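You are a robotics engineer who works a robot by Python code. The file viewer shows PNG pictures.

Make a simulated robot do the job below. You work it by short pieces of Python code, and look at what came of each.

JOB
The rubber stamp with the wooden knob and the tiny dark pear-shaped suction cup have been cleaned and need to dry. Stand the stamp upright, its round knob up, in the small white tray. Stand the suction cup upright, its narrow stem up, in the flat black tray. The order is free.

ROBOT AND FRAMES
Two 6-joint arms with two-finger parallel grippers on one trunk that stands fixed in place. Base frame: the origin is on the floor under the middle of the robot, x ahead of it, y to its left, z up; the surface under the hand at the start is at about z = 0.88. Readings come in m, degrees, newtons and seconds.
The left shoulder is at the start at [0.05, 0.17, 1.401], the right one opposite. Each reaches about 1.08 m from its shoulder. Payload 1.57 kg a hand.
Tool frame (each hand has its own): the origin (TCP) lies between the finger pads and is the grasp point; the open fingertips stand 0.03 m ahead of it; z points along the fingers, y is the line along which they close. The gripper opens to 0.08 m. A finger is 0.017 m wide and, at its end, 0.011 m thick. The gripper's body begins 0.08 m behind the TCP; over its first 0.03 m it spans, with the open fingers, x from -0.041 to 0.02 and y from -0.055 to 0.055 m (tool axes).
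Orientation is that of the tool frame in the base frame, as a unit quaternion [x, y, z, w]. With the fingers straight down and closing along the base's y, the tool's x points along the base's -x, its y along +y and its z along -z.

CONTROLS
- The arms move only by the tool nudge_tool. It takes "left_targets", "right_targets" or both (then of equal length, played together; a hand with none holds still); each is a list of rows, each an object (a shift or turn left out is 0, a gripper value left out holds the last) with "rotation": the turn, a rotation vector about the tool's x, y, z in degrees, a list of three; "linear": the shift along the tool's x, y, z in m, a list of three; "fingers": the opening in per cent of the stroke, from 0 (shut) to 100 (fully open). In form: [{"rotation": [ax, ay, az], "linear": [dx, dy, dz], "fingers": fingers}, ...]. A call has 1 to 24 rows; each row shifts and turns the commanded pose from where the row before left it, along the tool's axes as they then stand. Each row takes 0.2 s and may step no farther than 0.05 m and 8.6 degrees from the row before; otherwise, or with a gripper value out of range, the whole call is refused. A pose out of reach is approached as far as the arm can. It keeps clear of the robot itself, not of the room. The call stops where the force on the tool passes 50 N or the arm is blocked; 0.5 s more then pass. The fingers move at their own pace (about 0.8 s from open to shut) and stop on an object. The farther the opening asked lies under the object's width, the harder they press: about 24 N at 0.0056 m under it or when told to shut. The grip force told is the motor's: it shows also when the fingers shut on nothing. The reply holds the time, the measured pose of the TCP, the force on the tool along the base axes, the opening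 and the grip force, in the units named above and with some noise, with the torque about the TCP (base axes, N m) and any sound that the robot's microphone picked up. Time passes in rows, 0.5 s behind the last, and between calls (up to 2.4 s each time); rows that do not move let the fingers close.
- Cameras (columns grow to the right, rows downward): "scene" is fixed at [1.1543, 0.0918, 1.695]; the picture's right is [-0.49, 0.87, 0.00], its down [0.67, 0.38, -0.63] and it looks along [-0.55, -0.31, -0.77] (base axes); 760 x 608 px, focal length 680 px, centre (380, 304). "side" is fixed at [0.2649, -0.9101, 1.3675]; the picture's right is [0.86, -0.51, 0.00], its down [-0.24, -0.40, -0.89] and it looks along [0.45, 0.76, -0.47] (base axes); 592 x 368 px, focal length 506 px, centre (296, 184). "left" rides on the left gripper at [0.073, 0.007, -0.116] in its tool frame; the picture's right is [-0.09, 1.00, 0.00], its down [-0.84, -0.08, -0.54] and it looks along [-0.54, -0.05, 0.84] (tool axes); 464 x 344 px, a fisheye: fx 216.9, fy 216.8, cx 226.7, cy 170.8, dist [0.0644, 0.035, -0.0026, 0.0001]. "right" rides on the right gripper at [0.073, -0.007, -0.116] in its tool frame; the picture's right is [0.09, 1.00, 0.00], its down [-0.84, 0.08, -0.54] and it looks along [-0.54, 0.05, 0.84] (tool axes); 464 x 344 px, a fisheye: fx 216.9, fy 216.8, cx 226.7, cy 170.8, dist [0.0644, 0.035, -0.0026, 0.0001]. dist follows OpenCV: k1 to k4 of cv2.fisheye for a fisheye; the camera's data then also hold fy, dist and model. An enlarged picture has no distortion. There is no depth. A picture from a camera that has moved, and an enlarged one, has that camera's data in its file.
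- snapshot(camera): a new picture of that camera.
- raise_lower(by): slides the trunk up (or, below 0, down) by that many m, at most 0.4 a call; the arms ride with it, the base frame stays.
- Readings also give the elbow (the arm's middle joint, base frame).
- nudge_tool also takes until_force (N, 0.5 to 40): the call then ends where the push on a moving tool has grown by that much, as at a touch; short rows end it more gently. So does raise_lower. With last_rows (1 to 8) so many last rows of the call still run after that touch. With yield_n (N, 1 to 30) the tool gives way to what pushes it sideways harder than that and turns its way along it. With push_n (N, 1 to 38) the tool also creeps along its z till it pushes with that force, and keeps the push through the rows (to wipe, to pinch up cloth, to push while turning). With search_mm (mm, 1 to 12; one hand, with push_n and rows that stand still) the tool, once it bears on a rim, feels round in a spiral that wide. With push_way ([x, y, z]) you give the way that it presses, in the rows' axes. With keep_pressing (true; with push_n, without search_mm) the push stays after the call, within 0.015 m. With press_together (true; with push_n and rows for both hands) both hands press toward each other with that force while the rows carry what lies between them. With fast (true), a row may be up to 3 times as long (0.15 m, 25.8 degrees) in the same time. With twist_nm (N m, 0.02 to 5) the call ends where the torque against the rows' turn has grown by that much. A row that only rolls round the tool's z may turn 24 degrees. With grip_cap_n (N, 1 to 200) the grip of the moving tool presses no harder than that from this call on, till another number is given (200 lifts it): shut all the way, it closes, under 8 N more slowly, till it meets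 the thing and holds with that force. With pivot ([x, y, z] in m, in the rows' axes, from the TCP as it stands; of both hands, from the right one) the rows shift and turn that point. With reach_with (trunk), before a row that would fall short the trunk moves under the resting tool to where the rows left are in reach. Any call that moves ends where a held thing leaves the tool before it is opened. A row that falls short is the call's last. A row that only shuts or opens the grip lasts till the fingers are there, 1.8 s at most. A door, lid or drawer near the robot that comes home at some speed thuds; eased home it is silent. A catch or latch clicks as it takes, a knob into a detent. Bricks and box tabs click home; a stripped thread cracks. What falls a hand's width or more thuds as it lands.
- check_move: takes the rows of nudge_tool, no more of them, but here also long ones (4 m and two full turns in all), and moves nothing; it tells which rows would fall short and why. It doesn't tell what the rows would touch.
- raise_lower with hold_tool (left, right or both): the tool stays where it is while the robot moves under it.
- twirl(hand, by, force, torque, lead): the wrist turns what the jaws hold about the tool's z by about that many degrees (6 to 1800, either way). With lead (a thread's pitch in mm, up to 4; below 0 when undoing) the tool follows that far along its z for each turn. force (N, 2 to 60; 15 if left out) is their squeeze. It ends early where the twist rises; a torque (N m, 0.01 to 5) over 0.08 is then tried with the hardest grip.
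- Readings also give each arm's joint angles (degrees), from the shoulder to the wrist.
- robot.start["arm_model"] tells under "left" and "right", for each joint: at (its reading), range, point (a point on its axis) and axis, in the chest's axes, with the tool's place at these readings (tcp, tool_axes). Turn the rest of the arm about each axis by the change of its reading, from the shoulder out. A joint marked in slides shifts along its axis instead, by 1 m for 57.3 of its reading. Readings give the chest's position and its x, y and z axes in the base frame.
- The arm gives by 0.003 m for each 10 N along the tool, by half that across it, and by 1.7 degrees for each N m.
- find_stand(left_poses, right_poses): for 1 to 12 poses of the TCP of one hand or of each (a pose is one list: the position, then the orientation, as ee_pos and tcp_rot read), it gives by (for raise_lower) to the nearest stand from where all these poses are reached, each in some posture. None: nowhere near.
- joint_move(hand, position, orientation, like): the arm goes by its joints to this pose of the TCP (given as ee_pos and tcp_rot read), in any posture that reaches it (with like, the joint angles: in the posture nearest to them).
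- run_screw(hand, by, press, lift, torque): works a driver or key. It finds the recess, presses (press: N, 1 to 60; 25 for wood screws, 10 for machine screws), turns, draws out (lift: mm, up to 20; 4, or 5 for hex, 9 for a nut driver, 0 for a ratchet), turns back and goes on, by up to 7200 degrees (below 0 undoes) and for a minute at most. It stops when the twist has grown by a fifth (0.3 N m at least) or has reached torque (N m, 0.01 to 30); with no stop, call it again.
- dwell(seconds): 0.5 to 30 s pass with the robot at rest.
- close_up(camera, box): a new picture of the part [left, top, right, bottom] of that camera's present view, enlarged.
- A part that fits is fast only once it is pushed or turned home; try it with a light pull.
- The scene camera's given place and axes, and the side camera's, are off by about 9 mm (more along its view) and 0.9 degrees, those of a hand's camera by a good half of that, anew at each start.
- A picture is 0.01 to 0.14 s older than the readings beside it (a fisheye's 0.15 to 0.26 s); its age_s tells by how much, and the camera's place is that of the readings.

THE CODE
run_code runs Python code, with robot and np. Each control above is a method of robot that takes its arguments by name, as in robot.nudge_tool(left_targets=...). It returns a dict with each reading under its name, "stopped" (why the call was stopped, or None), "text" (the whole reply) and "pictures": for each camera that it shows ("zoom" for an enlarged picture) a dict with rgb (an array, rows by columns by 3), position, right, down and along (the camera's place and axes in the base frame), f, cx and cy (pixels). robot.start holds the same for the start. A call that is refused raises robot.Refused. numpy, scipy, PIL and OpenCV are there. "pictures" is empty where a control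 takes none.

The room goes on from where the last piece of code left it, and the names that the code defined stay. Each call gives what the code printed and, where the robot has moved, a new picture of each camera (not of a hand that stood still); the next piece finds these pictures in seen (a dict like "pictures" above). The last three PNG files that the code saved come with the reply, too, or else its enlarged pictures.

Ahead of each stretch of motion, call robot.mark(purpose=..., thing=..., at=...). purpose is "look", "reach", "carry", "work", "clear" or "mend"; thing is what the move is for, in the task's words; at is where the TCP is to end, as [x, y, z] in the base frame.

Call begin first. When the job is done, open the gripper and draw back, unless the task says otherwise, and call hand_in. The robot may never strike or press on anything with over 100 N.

Request:
begin()

```text
The code runs in /workdir/runs/start0.
t: 0.0
left_ee_pos: [0.794, 0.1695, 1.178]
left_tcp_rot: [0.0, 1.0, -0.001, 0.0]
left_contact_force: [0.7, -0.2, 0.1]
left_ft_torque: [-0.03, 0.05, 0.01]
left_gripper_width: 0.0802
left_finger_force: 0.0
left_joint angles: [0.0, 0.0, 8.4, 11.2, 0.0, -90.0, 0.0]
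left_elbow: [0.6919, 0.1679, 1.3991]
right_ee_pos: [0.5119, -0.467, 1.1792]
right_tcp_rot: [0.0, 1.0, 0.0, -0.001]
right_contact_force: [-0.3, 0.8, -0.1]
right_ft_torque: [-0.03, 0.05, 0.01]
right_gripper_width: 0.0801
right_finger_force: 0.0
right_joint angles: [32.7, 0.0, 4.2, 4.2, 0.0, -90.0, -32.7]
right_elbow: [0.4292, -0.4121, 1.4017]
trunk travel left (down, up): [-0.906, 0.064]
chest position: [0.0013, 0.0, 1.4012]
chest axes: [[1.0, 0.0, -0.0014], [0.0, 1.0, 0.0004], [0.0014, -0.0004, 1.0]]
at 0 s; pictures: scene, right, left, side
```

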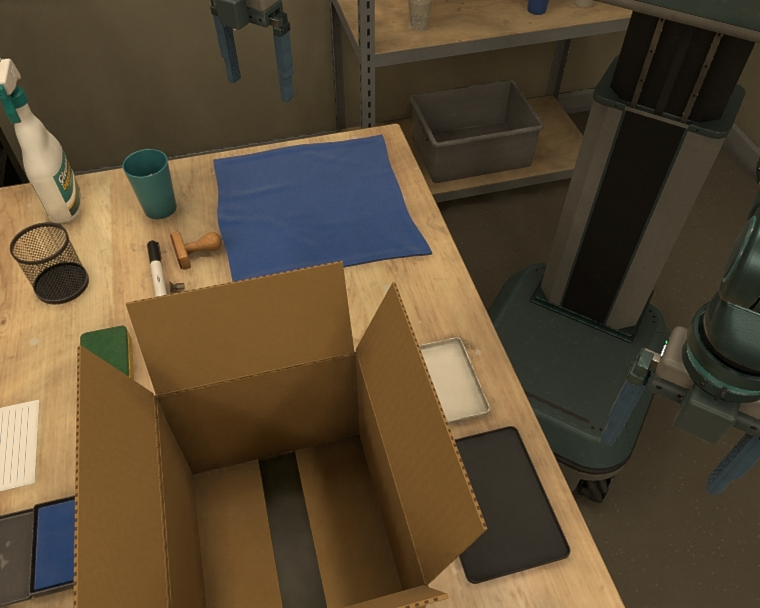

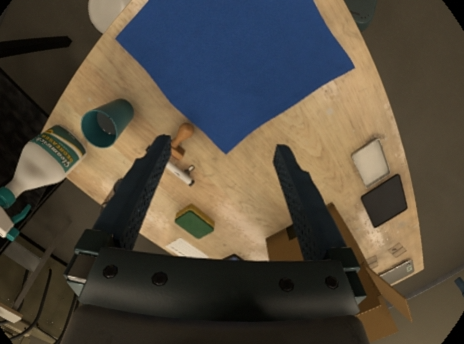

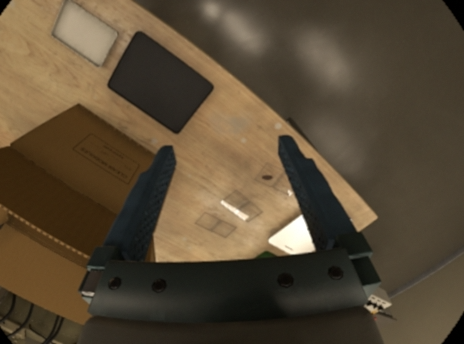

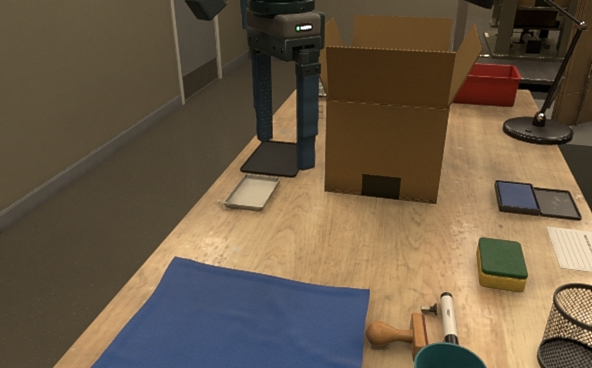

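```python
print(robot.start.keys())
for k,v in robot.start['pictures'].items():
    print(k,{a:(b if a!='rgb' else b.shape) for a,b in v.items()})
print(robot.start['arm_model'])
a=robot.close_up(camera='scene',box=[130,210,250,306])
b=robot.close_up(camera='side',box=[355,278,475,368])
c=robot.close_up(camera='right',box=[150,115,230,195])
print(a['text'])
print({k:v for k,v in a['pictures']['zoom'].items() if k!='rgb'})
```

```text
dict_keys(['stopped', 'text', 't', 'left_ee_pos', 'left_tcp_rot', 'left_contact_force', 'left_ft_torque', 'left_gripper_width', 'left_finger_force', 'left_joint angles', 'left_elbow', 'right_ee_pos', 'right_tcp_rot', 'right_contact_force', 'right_ft_torque', 'right_gripper_width', 'right_finger_force', 'right_joint angles', 'right_elbow', 'trunk travel left (down, up)', 'chest position', 'chest axes', 'pictures', 'arm_model'])
scene {'position': array([1.1543, 0.0918, 1.695 ]), 'right': array([-0.493,  0.87 ,  0.   ]), 'down': array([ 0.6737,  0.3818, -0.6327]), 'along': array([-0.5505, -0.3119, -0.7744]), 'f': 680.1, 'cx': 380.0, 'cy': 304.0, 'age_s': 0.031, 'rgb': (608, 760, 3)}
right {'position': array([ 0.4412, -0.4737,  1.2957]), 'right': array([-9.250e-02,  9.957e-01,  3.000e-04]), 'down': array([0.8378, 0.0777, 0.5404]), 'along': array([ 0.5381,  0.0503, -0.8413]), 'f': 216.9, 'cx': 226.7, 'cy': 170.8, 'fy': 216.8, 'dist': array([ 0.0644,  0.035 , -0.0026,  0.0001]), 'model': 'fisheye', 'age_s': 0.225, 'rgb': (344, 464, 3)}
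left {'position': array([0.7202, 0.1755, 1.2953]), 'right': array([ 9.210e-02,  9.958e-01, -3.000e-04]), 'down': array([ 0.8382, -0.0774,  0.5399]), 'along': array([ 0.5376, -0.05  , -0.8418]), 'f': 216.9, 'cx': 226.7, 'cy': 170.8, 'fy': 216.8, 'dist': array([ 0.0644,  0.035 , -0.0026,  0.0001]), 'model': 'fisheye', 'age_s': 0.224, 'rgb': (344, 464, 3)}
side {'position': array([ 0.2649, -0.9101,  1.3675]), 'right': array([ 0.8599, -0.5104,  0.    ]), 'down': array([-0.2375, -0.4001, -0.8851]), 'along': array([ 0.4518,  0.7611, -0.4653]), 'f': 505.5, 'cx': 296.0, 'cy': 184.0, 'age_s': 0.029, 'rgb': (368, 592, 3)}
{'left': {'at': [0.0, 0.0, 8.38, 11.21, 0.0, -89.98, 0.0], 'range': [[-107.0, 107.0], [0.0, 0.0], [0.0, 14.0], [0.0, 14.0], [-164.0, 164.0], [-115.0, 115.0], [-172.0, 172.0]], 'point': [[0.0482, 0.1706, -0.1093], [0.0481, 0.1706, 0.0007], [0.4744, 0.1706, 0.0013], [0.6901, 0.1706, 0.0016], [0.6901, 0.1706, 0.0016], [0.7901, 0.1706, 0.0017], [0.7902, 0.1706, -0.0633]], 'axis': [[-0.0014, 0.0004, 1.0], [0.0, 0.0, 0.0], [1.0, 0.0, 0.0014], [1.0, 0.0, 0.0014], [-1.0, 0.0, -0.0014], [0.0, -1.0, 0.0004], [-0.0017, 0.0004, 1.0]], 'slides': [False, False, True, True, False, False, False], 'tcp': [0.7905, 0.1705, -0.2183], 'tool_axes': [[-1.0, 0.0, -0.0017], [0.0, 1.0, -0.0004], [0.0017, -0.0004, -1.0]]}, 'right': {'at': [32.74, 0.01, 4.24, 4.24, 0.01, -89.99, -32.74], 'range': [[-107.0, 107.0], [0.0, 0.0], [0.0, 14.0], [0.0, 14.0], [-164.0, 164.0], [-115.0, 115.0], [-172.0, 172.0]], 'point': [[0.0482, -0.1694, -0.1091], [0.0481, -0.1694, 0.0009], [0.3459, -0.3608, 0.0014], [0.425, -0.4117, 0.0015], [0.425, -0.4117, 0.0015], [0.5092, -0.4658, 0.0016], [0.5093, -0.4658, -0.0634]], 'axis': [[0.0014, -0.0004, -1.0], [0.0, 0.0, 0.0], [0.8412, -0.5408, 0.0014], [0.8412, -0.5408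, 0.0014], [0.8412, -0.5408, 0.0014], [-0.5408, -0.8412, -0.0005], [0.0017, -0.0005, -1.0]], 'slides': [False, False, True, True, False, False, False], 'tcp': [0.5095, -0.4659, -0.2184], 'tool_axes': [[-1.0, 0.0, -0.0017], [0.0, 1.0, -0.0005], [0.0017, -0.0005, -1.0]]}}
6.33 times; it has an f, cx and cy of its own
{'position': array([1.1543, 0.0918, 1.695 ]), 'right': array([-0.493,  0.87 ,  0.   ]), 'down': array([ 0.6737,  0.3818, -0.6327]), 'along': array([-0.5505, -0.3119, -0.7744]), 'f': 4307.0, 'cx': 1583.3, 'cy': 595.3, 'age_s': 0.031}
at 0 s; pictures: 002_zoom.png, 003_zoom.png, 004_zoom.png
```

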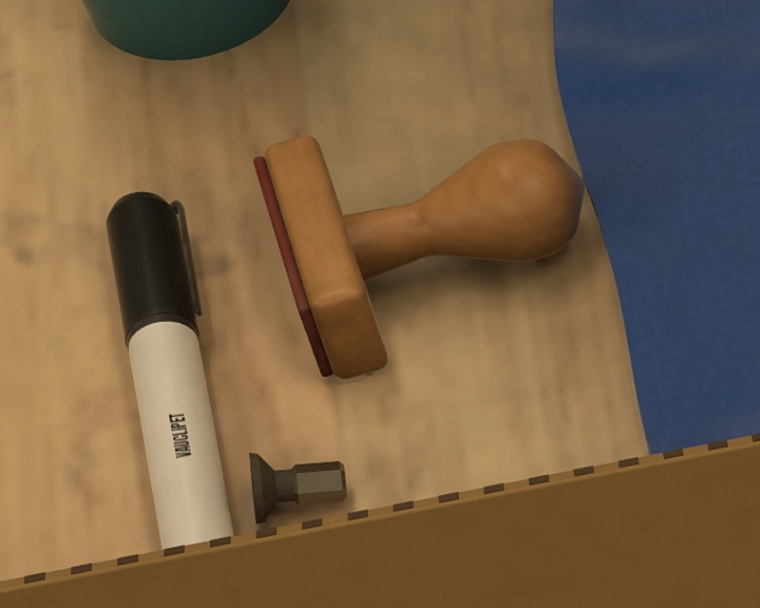

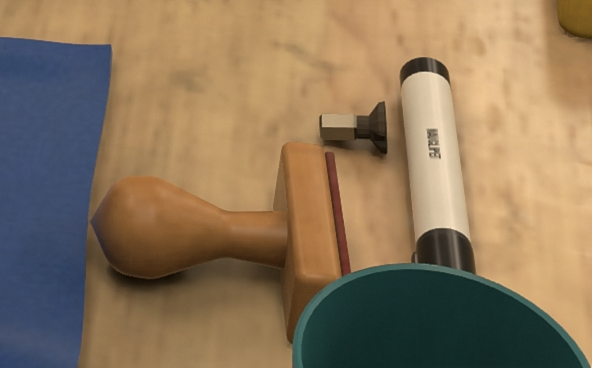

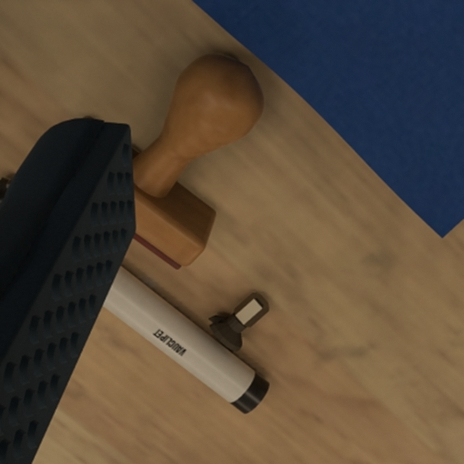

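```python
import cv2
from PIL import Image
from scipy.spatial.transform import Rotation as Rot
S=robot.start['pictures']
Z={'a':a['pictures']['zoom'],'b':b['pictures']['zoom'],'c':c['pictures']['zoom']}
def ray(p,u,v):
    if p.get('model')=='fisheye':
        K=np.array([[p['f'],0,p['cx']],[0,p['fy'],p['cy']],[0,0,1]])
        x,y=cv2.fisheye.undistortPoints(np.array([[[u,v]]],float),K,np.array(p['dist']))[0,0]
    else:
        x,y=(u-p['cx'])/p['f'],(v-p['cy'])/p.get('fy',p['f'])
    d=x*np.array(p['right'])+y*np.array(p['down'])+np.array(p['along'])
    return np.array(p['position']),d/np.linalg.norm(d)
def onz(p,u,v,z=0.88):
    o,d=ray(p,u,v); return o+d*(z-o[2])/d[2]
def tri(*obs):
    A=np.zeros((3,3));B=np.zeros(3);R=[]
    for p,u,v in obs:
        o,d=ray(p,u,v);M=np.eye(3)-np.outer(d,d);A+=M;B+=M@o;R.append((o,M))
    X=np.linalg.solve(A,B)
    return X,[round(float(np.linalg.norm(M@(X-o))),4) for o,M in R]
def proj(p,X):
    X=np.atleast_2d(X)-np.array(p['position'])
    c=np.stack([X@np.array(p['right']),X@np.array(p['down']),X@np.array(p['along'])],1)
    if p.get('model')=='fisheye':
        r=np.hypot(c[:,0],c[:,1]);th=np.arctan2(r,c[:,2]);k=p['dist']
        td=th*(1+k[0]*th**2+k[1]*th**4+k[2]*th**6+k[3]*th**8)
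        return np.stack([p['cx']+p['f']*td*c[:,0]/r,p['cy']+p['fy']*td*c[:,1]/r],1)
    return np.stack([p['cx']+p['f']*c[:,0]/c[:,2],p['cy']+p.get('fy',p['f'])*c[:,1]/c[:,2]],1)
np.set_printoptions(precision=4,suppress=True)
print({k:v for k,v in Z['c'].items() if k!='rgb'})
print('knob tip',tri((Z['a'],584,186),(Z['b'],91,222)))
print('knob ctr',tri((Z['a'],522,200),(Z['b'],150,227),(Z['c'],220,97)))
print('stem',tri((Z['a'],320,481),(Z['b'],338,127),(Z['c'],250,311)))
print('cloth corner',tri((Z['b'],111,44),(Z['c'],443,237)))
for n,(p,u,v) in {'stem a':(Z['a'],320,481),'stem b':(Z['b'],338,127),'stem c':(Z['c'],250,311)}.items(): print(n,onz(p,u,v,0.885))
d=robot.close_up(camera='scene',box=[400,320,530,424])
e=robot.close_up(camera='side',box=[205,130,345,217])
f=robot.close_up(camera='left',box=[40,0,230,140])
Z.update(d=d['pictures']['zoom'],e=e['pictures']['zoom'],f=f['pictures']['zoom'])
```

```text
{'position': array([ 0.4412, -0.4737,  1.2957]), 'right': array([-0.0925,  0.9957,  0.0003]), 'down': array([0.8378, 0.0777, 0.5404]), 'along': array([ 0.5381,  0.0503, -0.8413]), 'f': 1196.3, 'cx': 445.4, 'cy': 324.7, 'age_s': 0.225}
knob tip (array([ 0.5922, -0.53  ,  0.8896]), [0.0024, 0.0024])
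knob ctr (array([ 0.6078, -0.5397,  0.8913]), [0.0044, 0.0038, 0.003])
stem (array([ 0.7022, -0.5292,  0.882 ]), [0.0031, 0.003, 0.0037])
cloth corner (array([ 0.6663, -0.4531,  0.8766]), [0.0016, 0.0016])
stem a [ 0.7012 -0.5253  0.885 ]
stem b [ 0.6971 -0.5353  0.885 ]
stem c [ 0.7046 -0.5286  0.885 ]
at 0 s; pictures: 005_zoom.png, 006_zoom.png, 007_zoom.png
```

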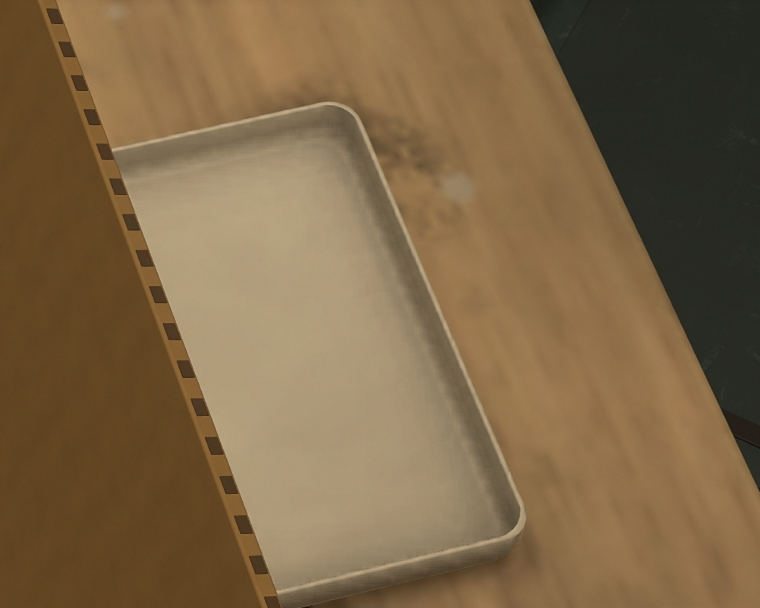

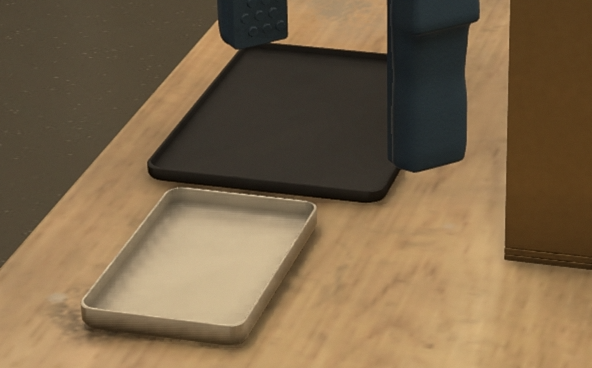

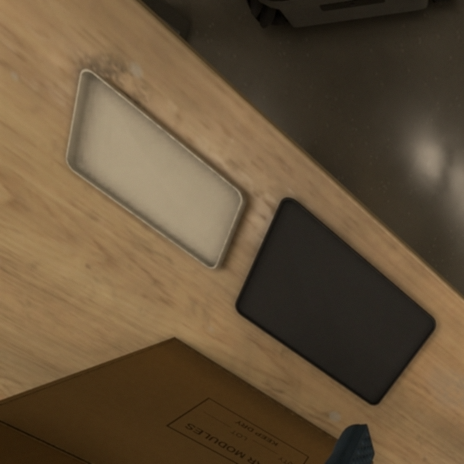

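```python
g=robot.close_up(camera='right',box=[330,120,430,240]);Z['g']=g['pictures']['zoom']
print('white spot',tri((Z['d'],457,187),(Z['e'],57,298),(Z['f'],135,70)))
print('white c1',tri((Z['d'],348,106),(Z['e'],82,303),(Z['f'],85,70)))
print('white c2',tri((Z['d'],521,531),(Z['e'],171,188),(Z['f'],243,198)))
print('white c3',tri((Z['e'],315,204),(Z['f'],215,268)))
print('white c4',tri((Z['e'],243,325),(Z['f'],67,163)))
for u,v in [(287,198),(436,323),(376,403),(236,307)]: print('black',onz(Z['f'],u,v,0.885))
for u,v in [(515,427),(570,555),(472,583)]: print('black scene',onz(S['scene'],u,v,0.885))
print('table edge')
for u,v in [(399,124),(621,607),(0,187)]: print(onz(S['scene'],u,v))
for u,v in [(378,217),(135,0),(290,130),(350,250)]: print(onz(S['left'],u,v))
print('box bottom')
for u,v in [(325,191),(437,203)]: print(onz(S['side'],u,v))
print('box top corners')
print(tri((S['scene'],355,353),(S['side'],326,101)))
print(tri((S['scene'],157,396),(S['side'],448,108)))
print('flap near',tri((S['scene'],343,262),(S['side'],326,46)),tri((S['scene'],127,302),(S['side'],455,52)))
print('flap robot side',tri((S['scene'],394,283),(S['left'],78,104)))
print('cup',tri((S['scene'],146,163),(S['right'],99,128)))
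print('cupbase',onz(S['scene'],160,207))
print('pen holder',onz(S['scene'],62,285),'bottle',onz(S['scene'],64,210),'sponge',onz(S['side'],502,275))
# top view mosaics
def topview(p,z=0.88,x0=0.2,x1=1.3,y0=-0.95,y1=0.65,res=0.002):
    xs=np.arange(x1,x0,-res);ys=np.arange(y1,y0,-res)
    X,Y=np.meshgrid(xs,ys,indexing='ij')
    P=np.stack([X.ravel(),Y.ravel(),np.full(X.size,z)],1)
    uv=proj(p,P).reshape(*X.shape,2).astype(np.float32)
    return cv2.remap(p['rgb'],uv[...,0],uv[...,1],cv2.INTER_LINEAR)
ims=[topview(S[k]) for k in ['scene','right','left','side']]
for im in ims:
    for x in np.arange(0.2,1.31,0.1): cv2.line(im,(0,int((1.3-x)/.002)),(800,int((1.3-x)/.002)),(255,255,0),1); cv2.putText(im,'%.1f'%x,(0,int((1.3-x)/.002)),0,0.4,(255,255,255))
    for y in np.arange(-0.9,0.65,0.1): cv2.line(im,(int((.65-y)/.002),0),(int((.65-y)/.002),550),(255,255,0),1); cv2.putText(im,'%.1f'%y,(int((.65-y)/.002),12),0,0.4,(255,255,255))
Image.fromarray(np.vstack([np.hstack(ims[:2]),np.hstack(ims[2:])])).save('top.png')
Image.fromarray(Z['g']['rgb']).save('g.png')
```

```text
white spot (array([ 0.5788, -0.0742,  0.8711]), [0.006, 0.0032, 0.0044])
white c1 (array([ 0.5789, -0.106 ,  0.8841]), [0.0061, 0.0032, 0.0046])
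white c2 (array([ 0.6682, -0.017 ,  0.881 ]), [0.0045, 0.002, 0.004])
white c3 (array([ 0.7218, -0.0731,  0.8805]), [0.0006, 0.0006])
white c4 (array([ 0.6322, -0.1657,  0.8834]), [0.0006, 0.0006])
black [0.6741 0.0215 0.885 ]
black [0.795 0.145 0.885]
black [0.8804 0.0599 0.885 ]
black [ 0.7594 -0.0652  0.885 ]
black scene [0.6745 0.0279 0.885 ]
black scene [0.801  0.1497 0.885 ]
black scene [0.8873 0.0624 0.885 ]
table edge
[ 0.1572 -0.4301  0.88  ]
[0.8263 0.2203 0.88  ]
[ 0.6756 -0.9658  0.88  ]
[1.2    0.6064 0.88  ]
[0.6181 0.0242 0.88  ]
[0.8967 0.2919 0.88  ]
[1.3542 0.5514 0.88  ]
box bottom
[ 0.7731 -0.1687  0.88  ]
[ 0.9325 -0.3198  0.88  ]
box top corners
(array([ 0.781 , -0.152 ,  1.0628]), [0.0003, 0.0003])
(array([ 0.9376, -0.3069,  1.0675]), [0.0008, 0.0008])
flap near (array([ 0.7558, -0.1803,  1.174 ]), [0.002, 0.002]) (array([ 0.9061, -0.3348,  1.1764]), [0.0008, 0.0008])
flap robot side (array([ 0.7365, -0.0837,  1.0807]), [0.0739, 0.0739])
cup (array([ 0.5766, -0.6752,  0.9814]), [0.0008, 0.0008])
cupbase [ 0.574  -0.6799  0.88  ]
pen holder [ 0.7894 -0.6937  0.88  ] bottle [ 0.6625 -0.8204  0.88  ] sponge [ 0.8576 -0.5346  0.88  ]
at 0 s; pictures: top.png, g.png
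```

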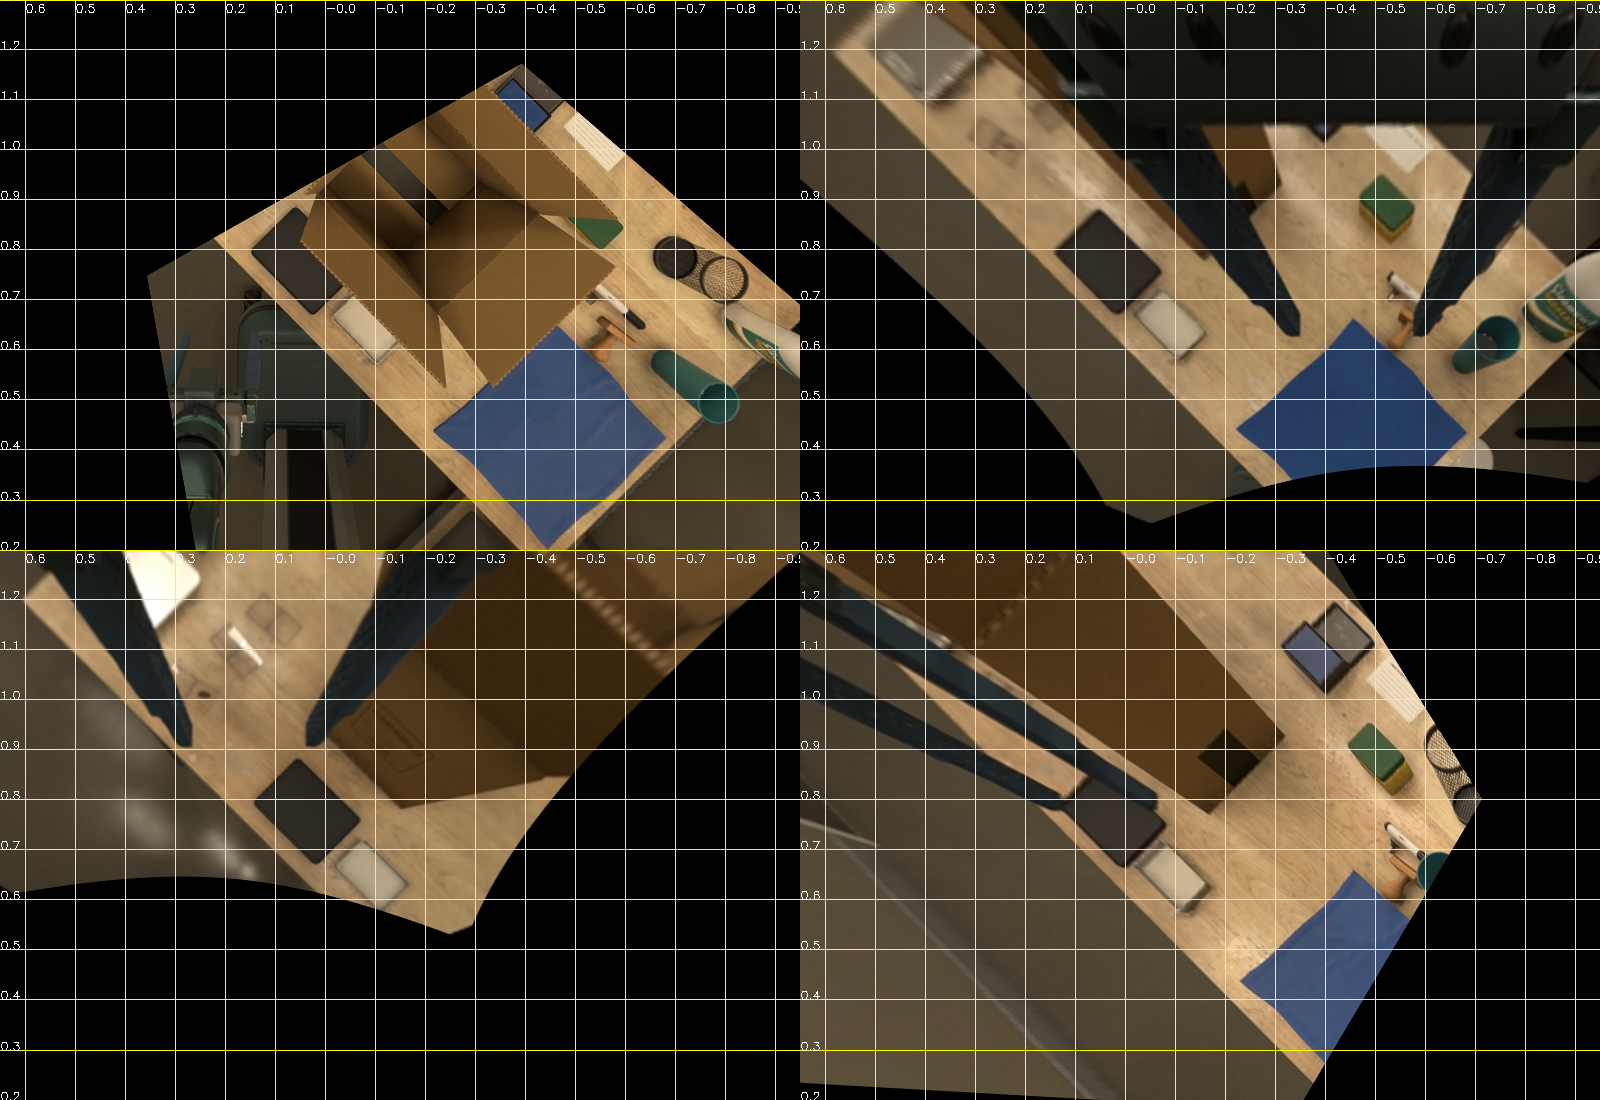

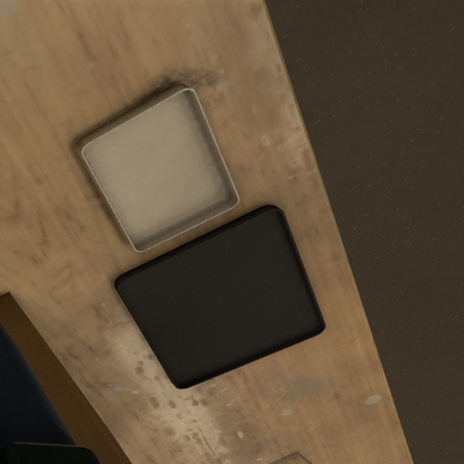

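```python
for dz in [0.02,0.05,0.1,0.25]:
    print(dz,robot.check_move(right_targets=[{'linear':[0,0,dz]}])['text'])
print(robot.check_move(right_targets=[{'linear':[0,0,0.2]}],left_targets=[{'linear':[0,0,0.2]}])['text'])
print(robot.check_move(right_targets=[{'rotation':[0,-40,0]}])['text'])
h=robot.close_up(camera='side',box=[225,70,385,175]);Z['h']=h['pictures']['zoom']
i=robot.close_up(camera='scene',box=[180,0,330,120]);Z['i']=i['pictures']['zoom']
j=robot.close_up(camera='scene',box=[510,300,760,500]);Z['j']=j['pictures']['zoom']
```

```text
0.02 right hand would fall short: row 1 (row 1: the arm can't take that pose from this posture; short by 0.02 m and 0.0 degrees; no clear posture reaches the last pose from here; with reach_with the robot looks for a place from which the rows are in reach)
0.05 right hand would fall short: row 1 (row 1: the arm can't take that pose from this posture; short by 0.05 m and 0.0 degrees; the last pose is in reach with the trunk moved by -0.05 m; with reach_with the robot looks for a place from which the rows are in reach)
0.1 right hand would fall short: row 1 (row 1: the arm can't take that pose from this posture; short by 0.1 m and 0.0 degrees; the last pose is in reach with the trunk moved by -0.1 m; with reach_with the robot looks for a place from which the rows are in reach)
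0.25 right hand would fall short: row 1 (row 1: the arm can't take that pose from this posture; short by 0.25 m and 0.0 degrees; the last pose is in reach with the trunk moved by -0.25 m; with reach_with the robot looks for a place from which the rows are in reach)
left hand would fall short: row 1 (row 1: the arm can't take that pose from this posture; short by 0.2 m and 0.0 degrees; the last pose is in reach with the trunk moved by -0.2 m; with reach_with the robot looks for a place from which the rows are in reach)
right hand would fall short: row 1 (row 1: the arm can't take that pose from this posture; short by 0.2 m and 0.0 degrees; the last pose is in reach with the trunk moved by -0.2 m; with reach_with the robot looks for a place from which the rows are in reach)
right hand would fall short: row 1 (row 1: the arm can't take that pose from this posture; short by 0.002 m and 32.0 degrees; the last pose is in reach with the trunk moved by -0.05 m; with reach_with the robot looks for a place from which the rows are in reach)
at 0 s; pictures: scene, side, 015_zoom.png, 016_zoom.png, 017_zoom.png
```

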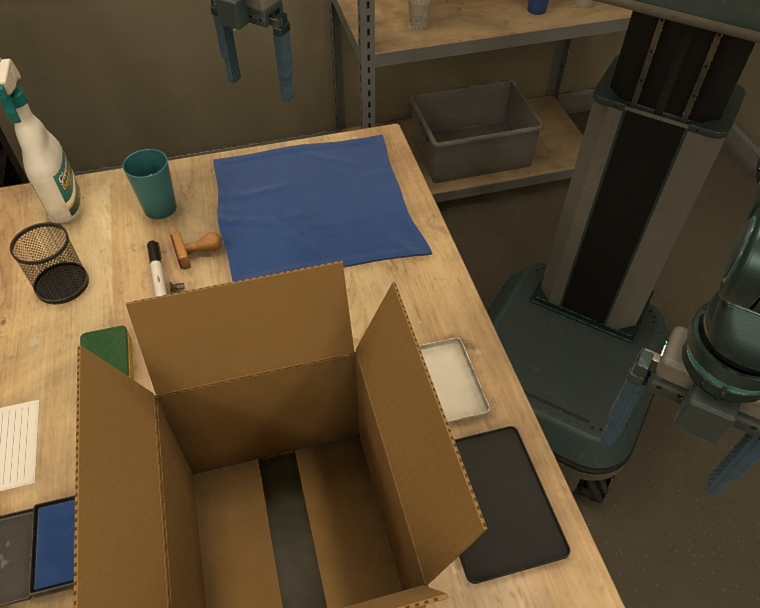

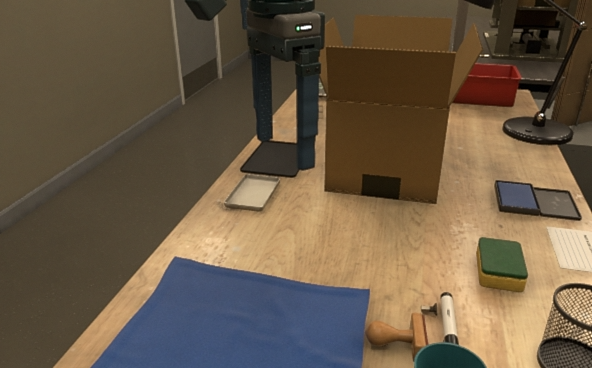

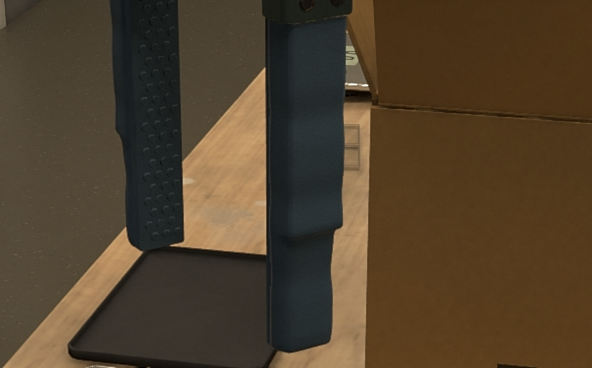

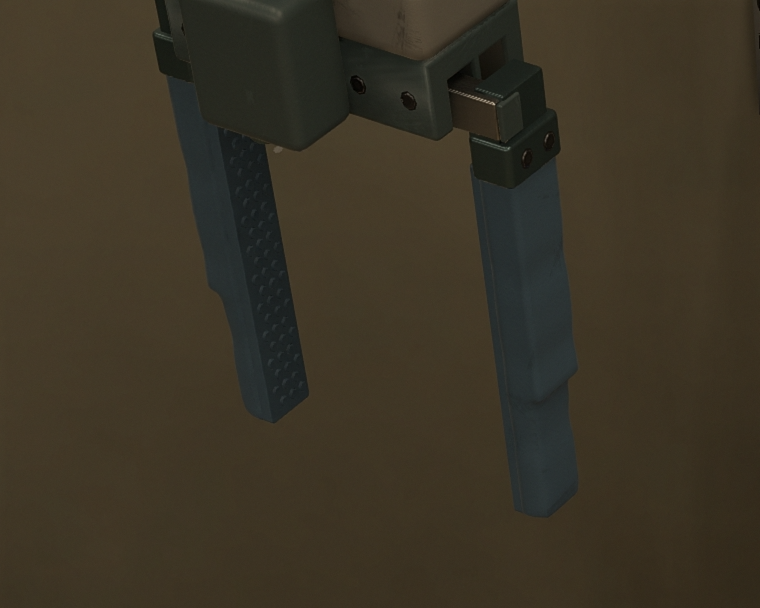

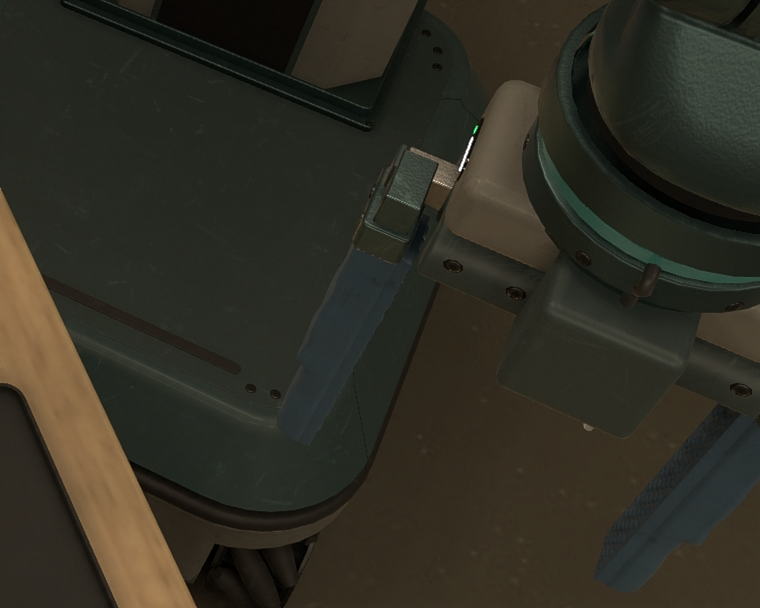

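```python
def rect(p,c,z,half=0.09,res=0.0003,grid=0.02):
    n=int(2*half/res)
    xs=c[0]+half-np.arange(n)*res;ys=c[1]+half-np.arange(n)*res
    X,Y=np.meshgrid(xs,ys,indexing='ij')
    uv=proj(p,np.stack([X.ravel(),Y.ravel(),np.full(X.size,z)],1)).reshape(n,n,2).astype(np.float32)
    im=cv2.remap(p['rgb'],uv[...,0]-0.5,uv[...,1]-0.5,cv2.INTER_LINEAR)
    if grid:
        for x in np.arange(np.ceil(xs[-1]/grid),np.floor(xs[0]/grid)+1)*grid:
            r=int(round((xs[0]-x)/res));cv2.line(im,(0,r),(n,r),(255,255,0),1);cv2.putText(im,'%.3f'%x,(0,r),0,0.35,(255,255,255))
        for y in np.arange(np.ceil(ys[-1]/grid),np.floor(ys[0]/grid)+1)*grid:
            r=int(round((ys[0]-y)/res));cv2.line(im,(r,0),(r,n),(255,255,0),1);cv2.putText(im,'%.3f'%y,(r,10),0,0.35,(255,255,255))
    return im
Image.fromarray(np.hstack([rect(Z[k],(0.65,-0.55),0.893) for k in 'abc'])).save('r.png')
def zoom(cam,box): return robot.close_up(camera=cam,box=[int(round(x)) for x in box])['pictures']['zoom']
Z['k']=zoom('side',[170,0,340,105]);Image.fromarray(Z['k']['rgb']).save('k.png')
def crop(p,u,v,h,s):
    im=Image.fromarray(p['rgb']).crop((u-h,v-h,u+h,v+h)).resize((2*h*s,2*h*s),Image.BICUBIC);return np.array(im)
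Z['b2']=zoom('side',[385,277,481,337])
Z['c2']=zoom('right',[160,140,220,200])
print(proj(Z['b2'],[0.705,-0.535,0.885]),proj(Z['c2'],[0.709,-0.53,0.885]))
Image.fromarray(np.hstack([crop(Z['a'],298,487,70,4),crop(Z['b2'],275,188,70,4),crop(Z['c2'],232,232,70,4)])).save('cup.png')
```

```text
[[273.6418 183.9778]] [[244.2304 231.5031]]
at 0 s; pictures: r.png, k.png, cup.png
```

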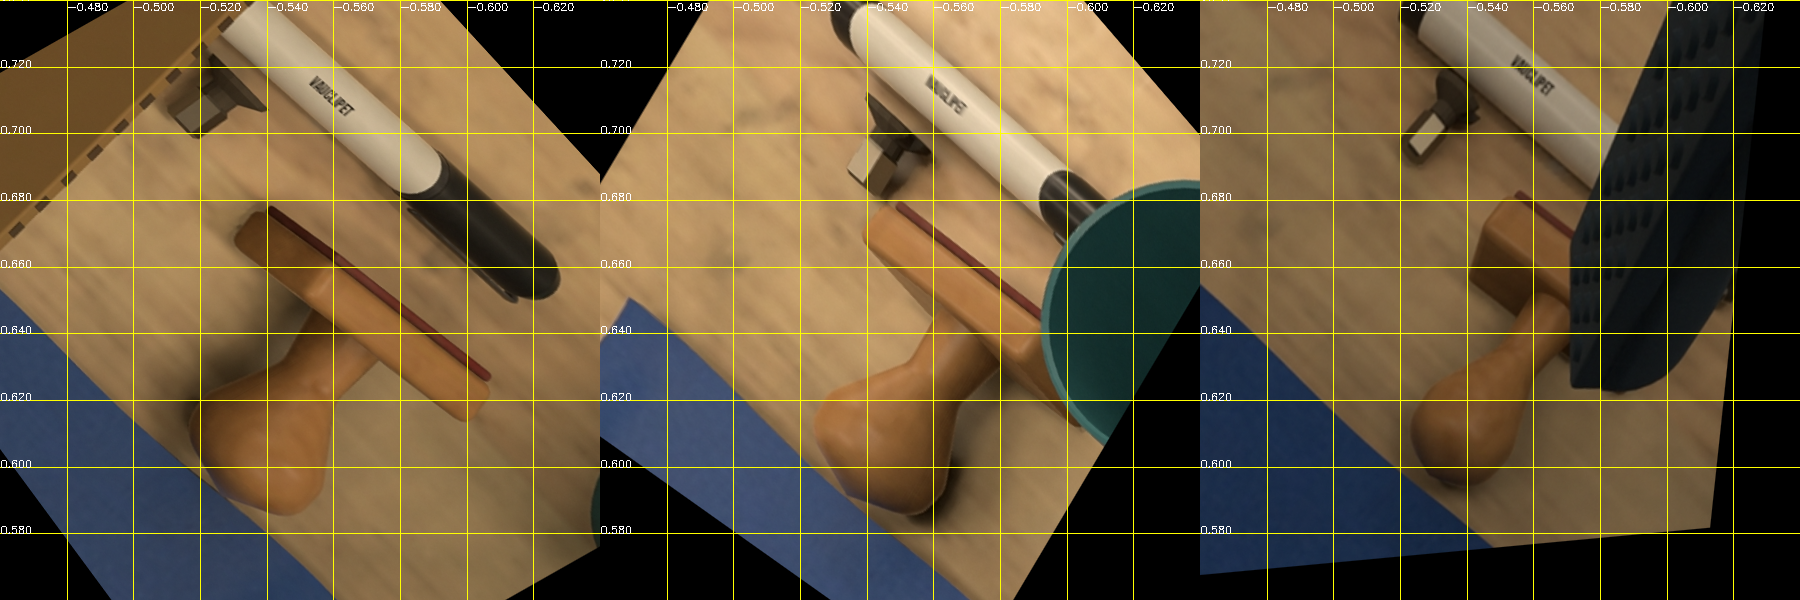

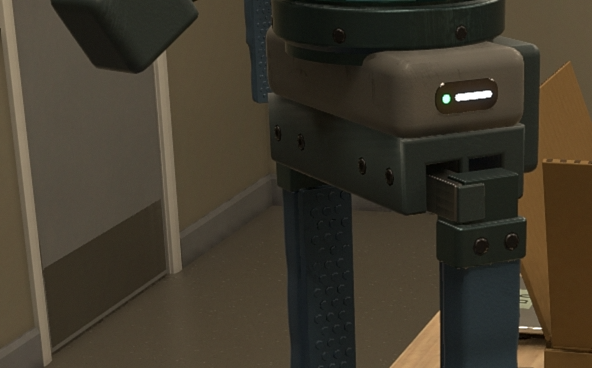

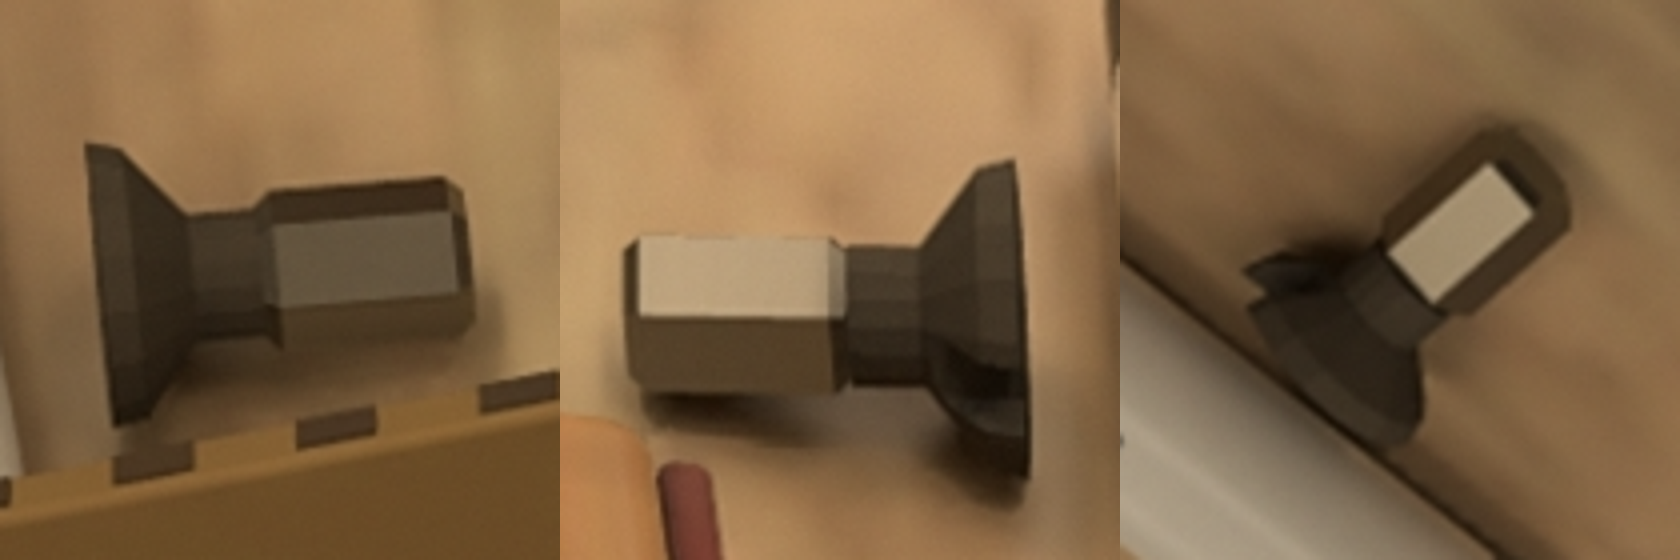

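```python
from scipy.optimize import least_squares
AM=robot.start['arm_model']
last=robot.start
def fk_chest(side,q):
    m=AM[side];p=np.array(m['tcp']);R=np.array(m['tool_axes']).T
    U,_,Vt=np.linalg.svd(R);R=U@Vt
    for i in range(6,-1,-1):
        ax=np.array(m['axis'][i]);n=np.linalg.norm(ax)
        if n<0.5: continue
        ax=ax/n;dq=q[i]-m['at'][i]
        if m['slides'][i]: p=p+ax*dq/57.3
        else:
            Q=Rot.from_rotvec(ax*np.radians(dq)).as_matrix();o=np.array(m['point'][i]);p=o+Q@(p-o);R=Q@R
    return p,R
def fk(side,q,st,dz=0):
    C=np.array(st['chest axes']).T;p,R=fk_chest(side,q)
    return np.array(st['chest position'])+C@p+[0,0,dz],C@R
def pose(st,side='right'): return np.array(st[side+'_ee_pos']),Rot.from_quat(st[side+'_tcp_rot']).as_matrix()
def Rtool(head,tilt,cam_up=False):
    h,t=np.radians([head,tilt]);r=np.array([np.cos(h),np.sin(h),0]);dn=np.array([0,0,-1.])
    z=r*np.sin(t)+dn*np.cos(t);x=-r*np.cos(t)+dn*np.sin(t)
    if cam_up:x=-x
    return np.stack([x,np.cross(z,x),z],1)
def ik(side,p,R,st,q0=None):
    qn=np.array(st[side+'_joint angles']);q0=qn if q0 is None else np.array(q0,float)
    pm,Rm=pose(st,side);pf,Rf=fk(side,qn,st);off=pm-pf
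    def Q(x): return np.array([x[0],0,x[1]/2,x[1]/2,x[2],x[3],x[4]])
    def res(x):
        pp,RR=fk(side,Q(x),st,x[5]);return np.r_[(pp+off-p)*10,Rot.from_matrix(RR.T@R).as_rotvec()]
    s=least_squares(res,[q0[0],q0[2]+q0[3],q0[4],q0[5],q0[6],0],x_scale=[10,5,10,10,10,.1])
    return Q(s.x),s.x[5]
def ease(n):
    t=np.arange(n+1)/n;return 0.5*(1-np.cos(np.pi*t))*0.75+0.25*t
def rows_from_poses(P,fing=None):
    rows=[]
    for k in range(1,len(P)):
        (p0,R0),(p1,R1)=P[k-1],P[k]
        r={'linear':(R0.T@(p1-p0)).tolist(),'rotation':np.degrees(Rot.from_matrix(R0.T@R1).as_rotvec()).tolist()}
        if fing is not None: r['fingers']=float(fing if np.isscalar(fing) else fing[k-1])
        rows.append(r)
    return rows
def jrows(side,q1,st,n,fing=None):
    q0=np.array(st[side+'_joint angles'])
    return rows_from_poses([fk(side,q0+(np.array(q1)-q0)*s,st) for s in ease(n)],fing)
def mx(rows): return max(np.linalg.norm(r['linear']) for r in rows),max(np.linalg.norm(r['rotation']) for r in rows)
knob=np.array([0.609,-0.540,0.893])
Rg=Rtool(-38.3,42);pg=knob-Rg[:,2]*0.021
qg,dz=ik('right',pg,Rg,last);print(pg,qg,dz)
Rp=Rtool(-48,48,True);pp=np.array([0.65,-0.09,0.94])-Rp[:,2]*0.021
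print(ik('right',pp,Rp,last,[-20,0,4,4,-45,-75,110]))
Rp2=Rtool(-50,57,True);pp2=np.array([0.777,0.042,0.895])-Rp2[:,2]*0.028
print(ik('right',pp2,Rp2,last,[-20,0,4,4,-45,-75,110]))
ql=np.array(last['left_joint angles']);ql[0]=32;ql[2]=7;ql[3]=7
rr=jrows('right',qg,last,13,64);rl=jrows('left',ql,last,13)
print(mx(rr),mx(rl),fk('left',ql,last)[0],fk('right',qg,last)[0])
print(robot.check_move(left_targets=rl,right_targets=rr)['text'])
print('wall',onz(S['side'],0,250,0),onz(S['side'],180,103,0))
z1=zoom('left',[190,120,330,260])
z2=zoom('left',[290,20,450,200])
```

```text
[ 0.598  -0.5313  0.9086] [ 31.9419   0.       3.075    3.075   -5.6917 -48.3244   8.5284] -0.3270374430312163
(array([-24.1717,   0.    ,   3.5561,   3.5561, -46.5898, -76.8585,
       257.8539]), np.float64(-0.2979602268139793))
(array([-32.2301,   0.    ,   8.5679,   8.5679, -56.7528, -83.4998,
       265.7481]), np.float64(-0.36916017539671053))
(np.float64(0.013699442931799699), np.float64(6.246608357897983)) (np.float64(0.04377881681311034), np.float64(3.5082649415123637)) [0.596  0.5121 1.1819] [ 0.5955 -0.529   1.2383]
every row is in reach
wall [0.0701 1.4624 0.    ] [1.5016 3.0737 0.    ]
at 0 s; pictures: scene, side, 023_zoom.png, 024_zoom.png
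```

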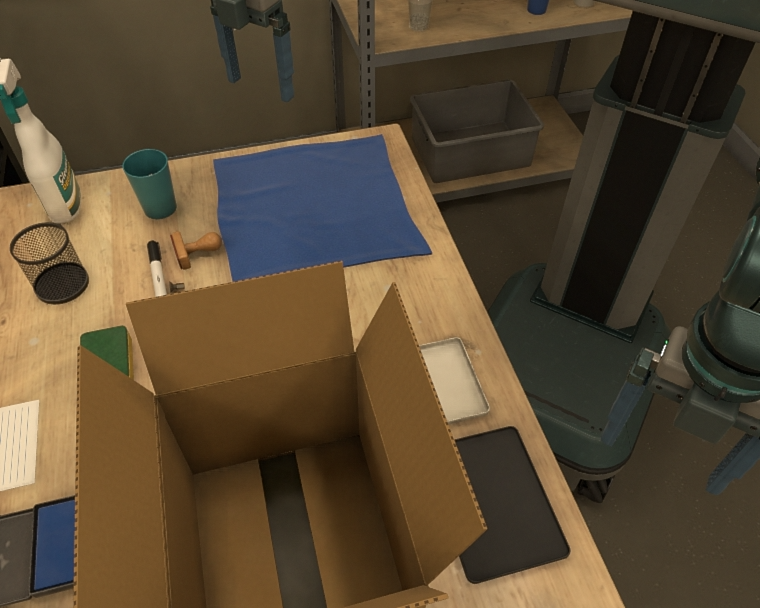

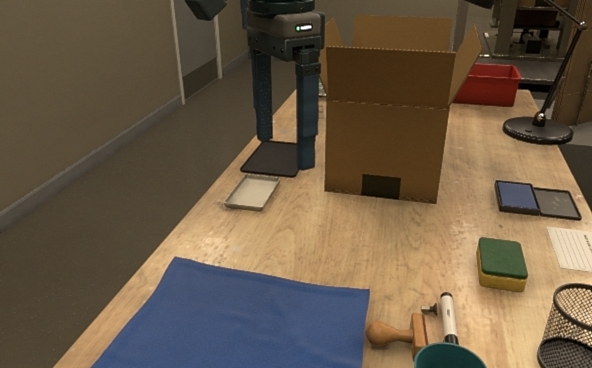

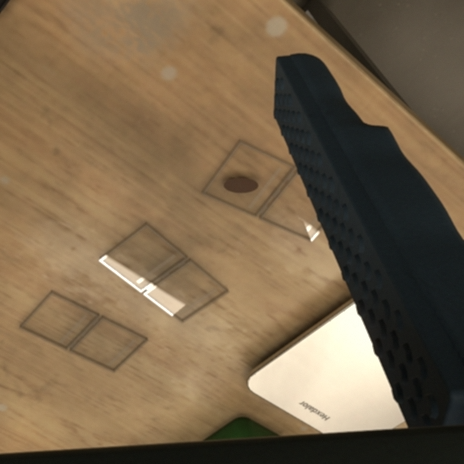

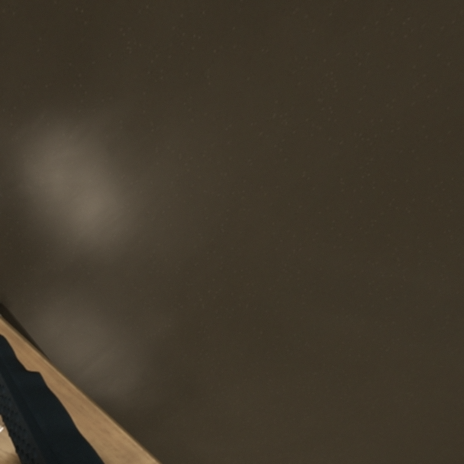

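```python
robot.mark(purpose='reach',thing='rubber stamp',at=pg.tolist())
last=robot.nudge_tool(left_targets=rl,right_targets=rr);print(last['text'])
V1=dict(last['pictures']);st1=last
print(V1.keys())
uv=proj(V1['right'],[0.65,-0.54,0.89])[0];print(uv)
```

```text
t: 3.7
left_ee_pos: [0.5983, 0.5115, 1.1801]
left_tcp_rot: [-0.276, 0.961, 0.002, -0.003]
left_contact_force: [0.1, -0.1, -0.2]
left_ft_torque: [0.01, 0.03, 0.02]
left_gripper_width: 0.0802
left_finger_force: 0.1
left_joint angles: [31.9, 0.0, 5.7, 8.3, -0.2, -90.1, 0.0]
left_elbow: [0.5079, 0.4584, 1.4011]
right_ee_pos: [0.597, -0.5303, 1.2357]
right_tcp_rot: [0.307, 0.882, -0.117, 0.339]
right_contact_force: [0.3, 0.1, 0.6]
right_ft_torque: [-0.01, 0.03, 0.0]
right_gripper_width: 0.051
right_finger_force: 0.0
right_joint angles: [32.1, 0.0, 3.1, 3.1, -5.6, -48.2, 8.5]
right_elbow: [0.3955, -0.3823, 1.4016]
left joints allow a turn about the tool's z of: [170.0, -170.0]
right joints allow a turn about the tool's z of: [160.0, -180.0]
trunk travel left (down, up): [-0.906, 0.064]
chest position: [0.0011, -0.0003, 1.3995]
chest axes: [[1.0, 0.0, -0.001], [0.0, 1.0, -0.0001], [0.001, 0.0001, 1.0]]
dict_keys([])
Traceback (most recent call last):
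  File "code7", line 5, in <module>
    uv=proj(V1['right'],[0.65,-0.54,0.89])[0];print(uv)
            ~~^^^^^^^^^
KeyError: 'right'
at 4 s; pictures: scene, right, left, side
```

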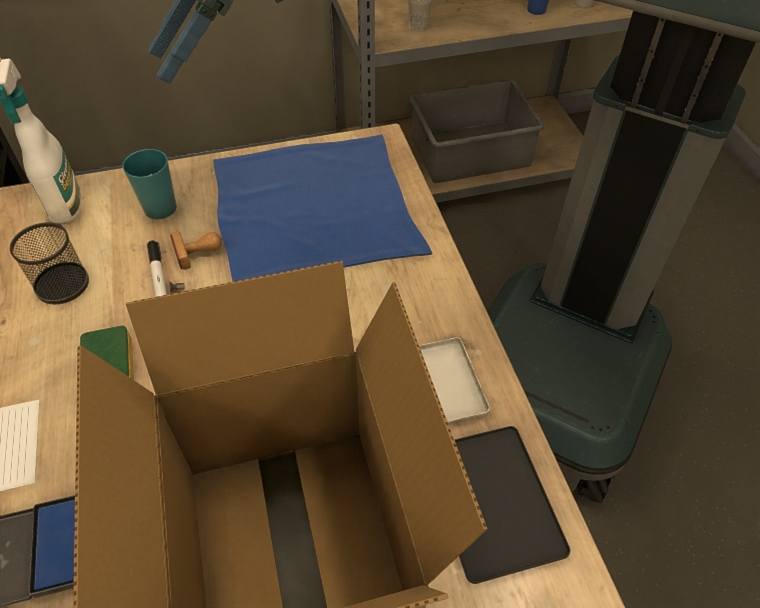

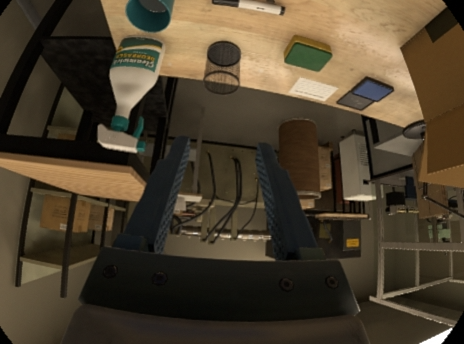

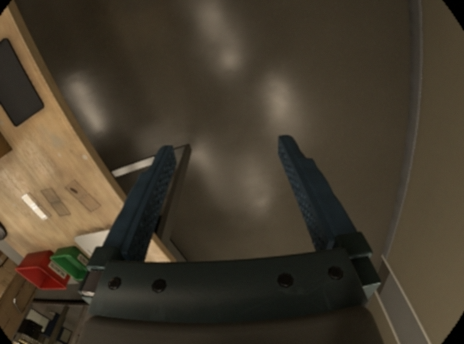

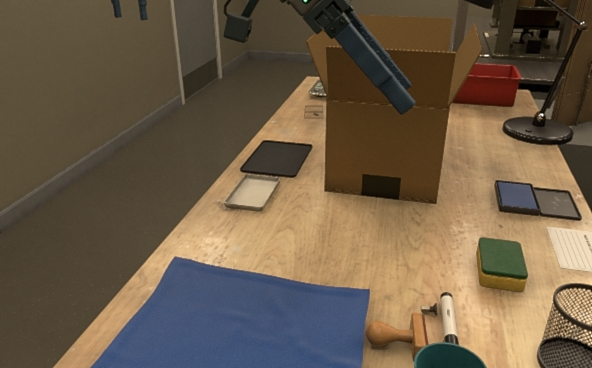

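```python
V1=dict(seen)
def zat(cam,X,w,pic=None):
    p=pic if pic is not None else (S[cam] if cam in('scene','side') else robot.snapshot(camera=cam)['pictures'][cam])
    u,v=proj(p,X)[0];H,W=p['rgb'].shape[:2];h=w*H/W if cam in('scene','side') else w
    u=min(max(u,w/2),W-w/2);v=min(max(v,h/2),H-h/2)
    return zoom(cam,[u-w/2,v-h/2,u+w/2,v+h/2])
p,R=pose(last)
V1['sc_z']=zat('scene',p+0.015*R[:,2],126);V1['si_z']=zat('side',p+0.015*R[:,2],100)
V1['r_z']=zoom('right',[205,0,295,90]);V1['r_z2']=zoom('right',[275,25,395,145]);V1['l_z']=zoom('left',[0,20,110,130])
last=robot.raise_lower(by=-0.282);print(last['text']);st2=last
p,R=pose(last)
V2={'sc_z':zat('scene',[0.625,-0.545,0.915],126),'si_z':zat('side',[0.625,-0.545,0.915],150),'r_z':zat('right',[0.615,-0.545,0.91],170)}
for k in V2: Image.fromarray(V2[k]['rgb']).save(k+'.png')
```

```text
t: 7.4
left_ee_pos: [0.5973, 0.5117, 0.8973]
left_tcp_rot: [-0.276, 0.961, 0.002, -0.003]
left_contact_force: [-0.6, -0.6, -0.4]
left_ft_torque: [0.02, -0.03, 0.05]
left_gripper_width: 0.0802
left_finger_force: 0.0
left_joint angles: [31.9, 0.0, 5.7, 8.3, -0.2, -90.1, 0.0]
left_elbow: [0.5127, 0.4561, 1.1196]
right_ee_pos: [0.5961, -0.5312, 0.9541]
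right_tcp_rot: [0.308, 0.881, -0.118, 0.339]
right_contact_force: [-0.1, 1.0, 0.3]
right_ft_torque: [-0.02, 0.01, 0.01]
right_gripper_width: 0.051
right_finger_force: 0.0
right_joint angles: [32.1, 0.0, 3.1, 3.1, -5.6, -48.3, 8.5]
right_elbow: [0.396, -0.3865, 1.1213]
trunk travel left (down, up): [-0.624, 0.346]
chest position: [0.0015, -0.0005, 1.1188]
chest axes: [[1.0, 0.0, -0.0011], [0.0, 1.0, -0.0001], [0.0011, 0.0001, 1.0]]
at 7 s; pictures: scene, right, left, side, sc_z.png, si_z.png, r_z.png
```

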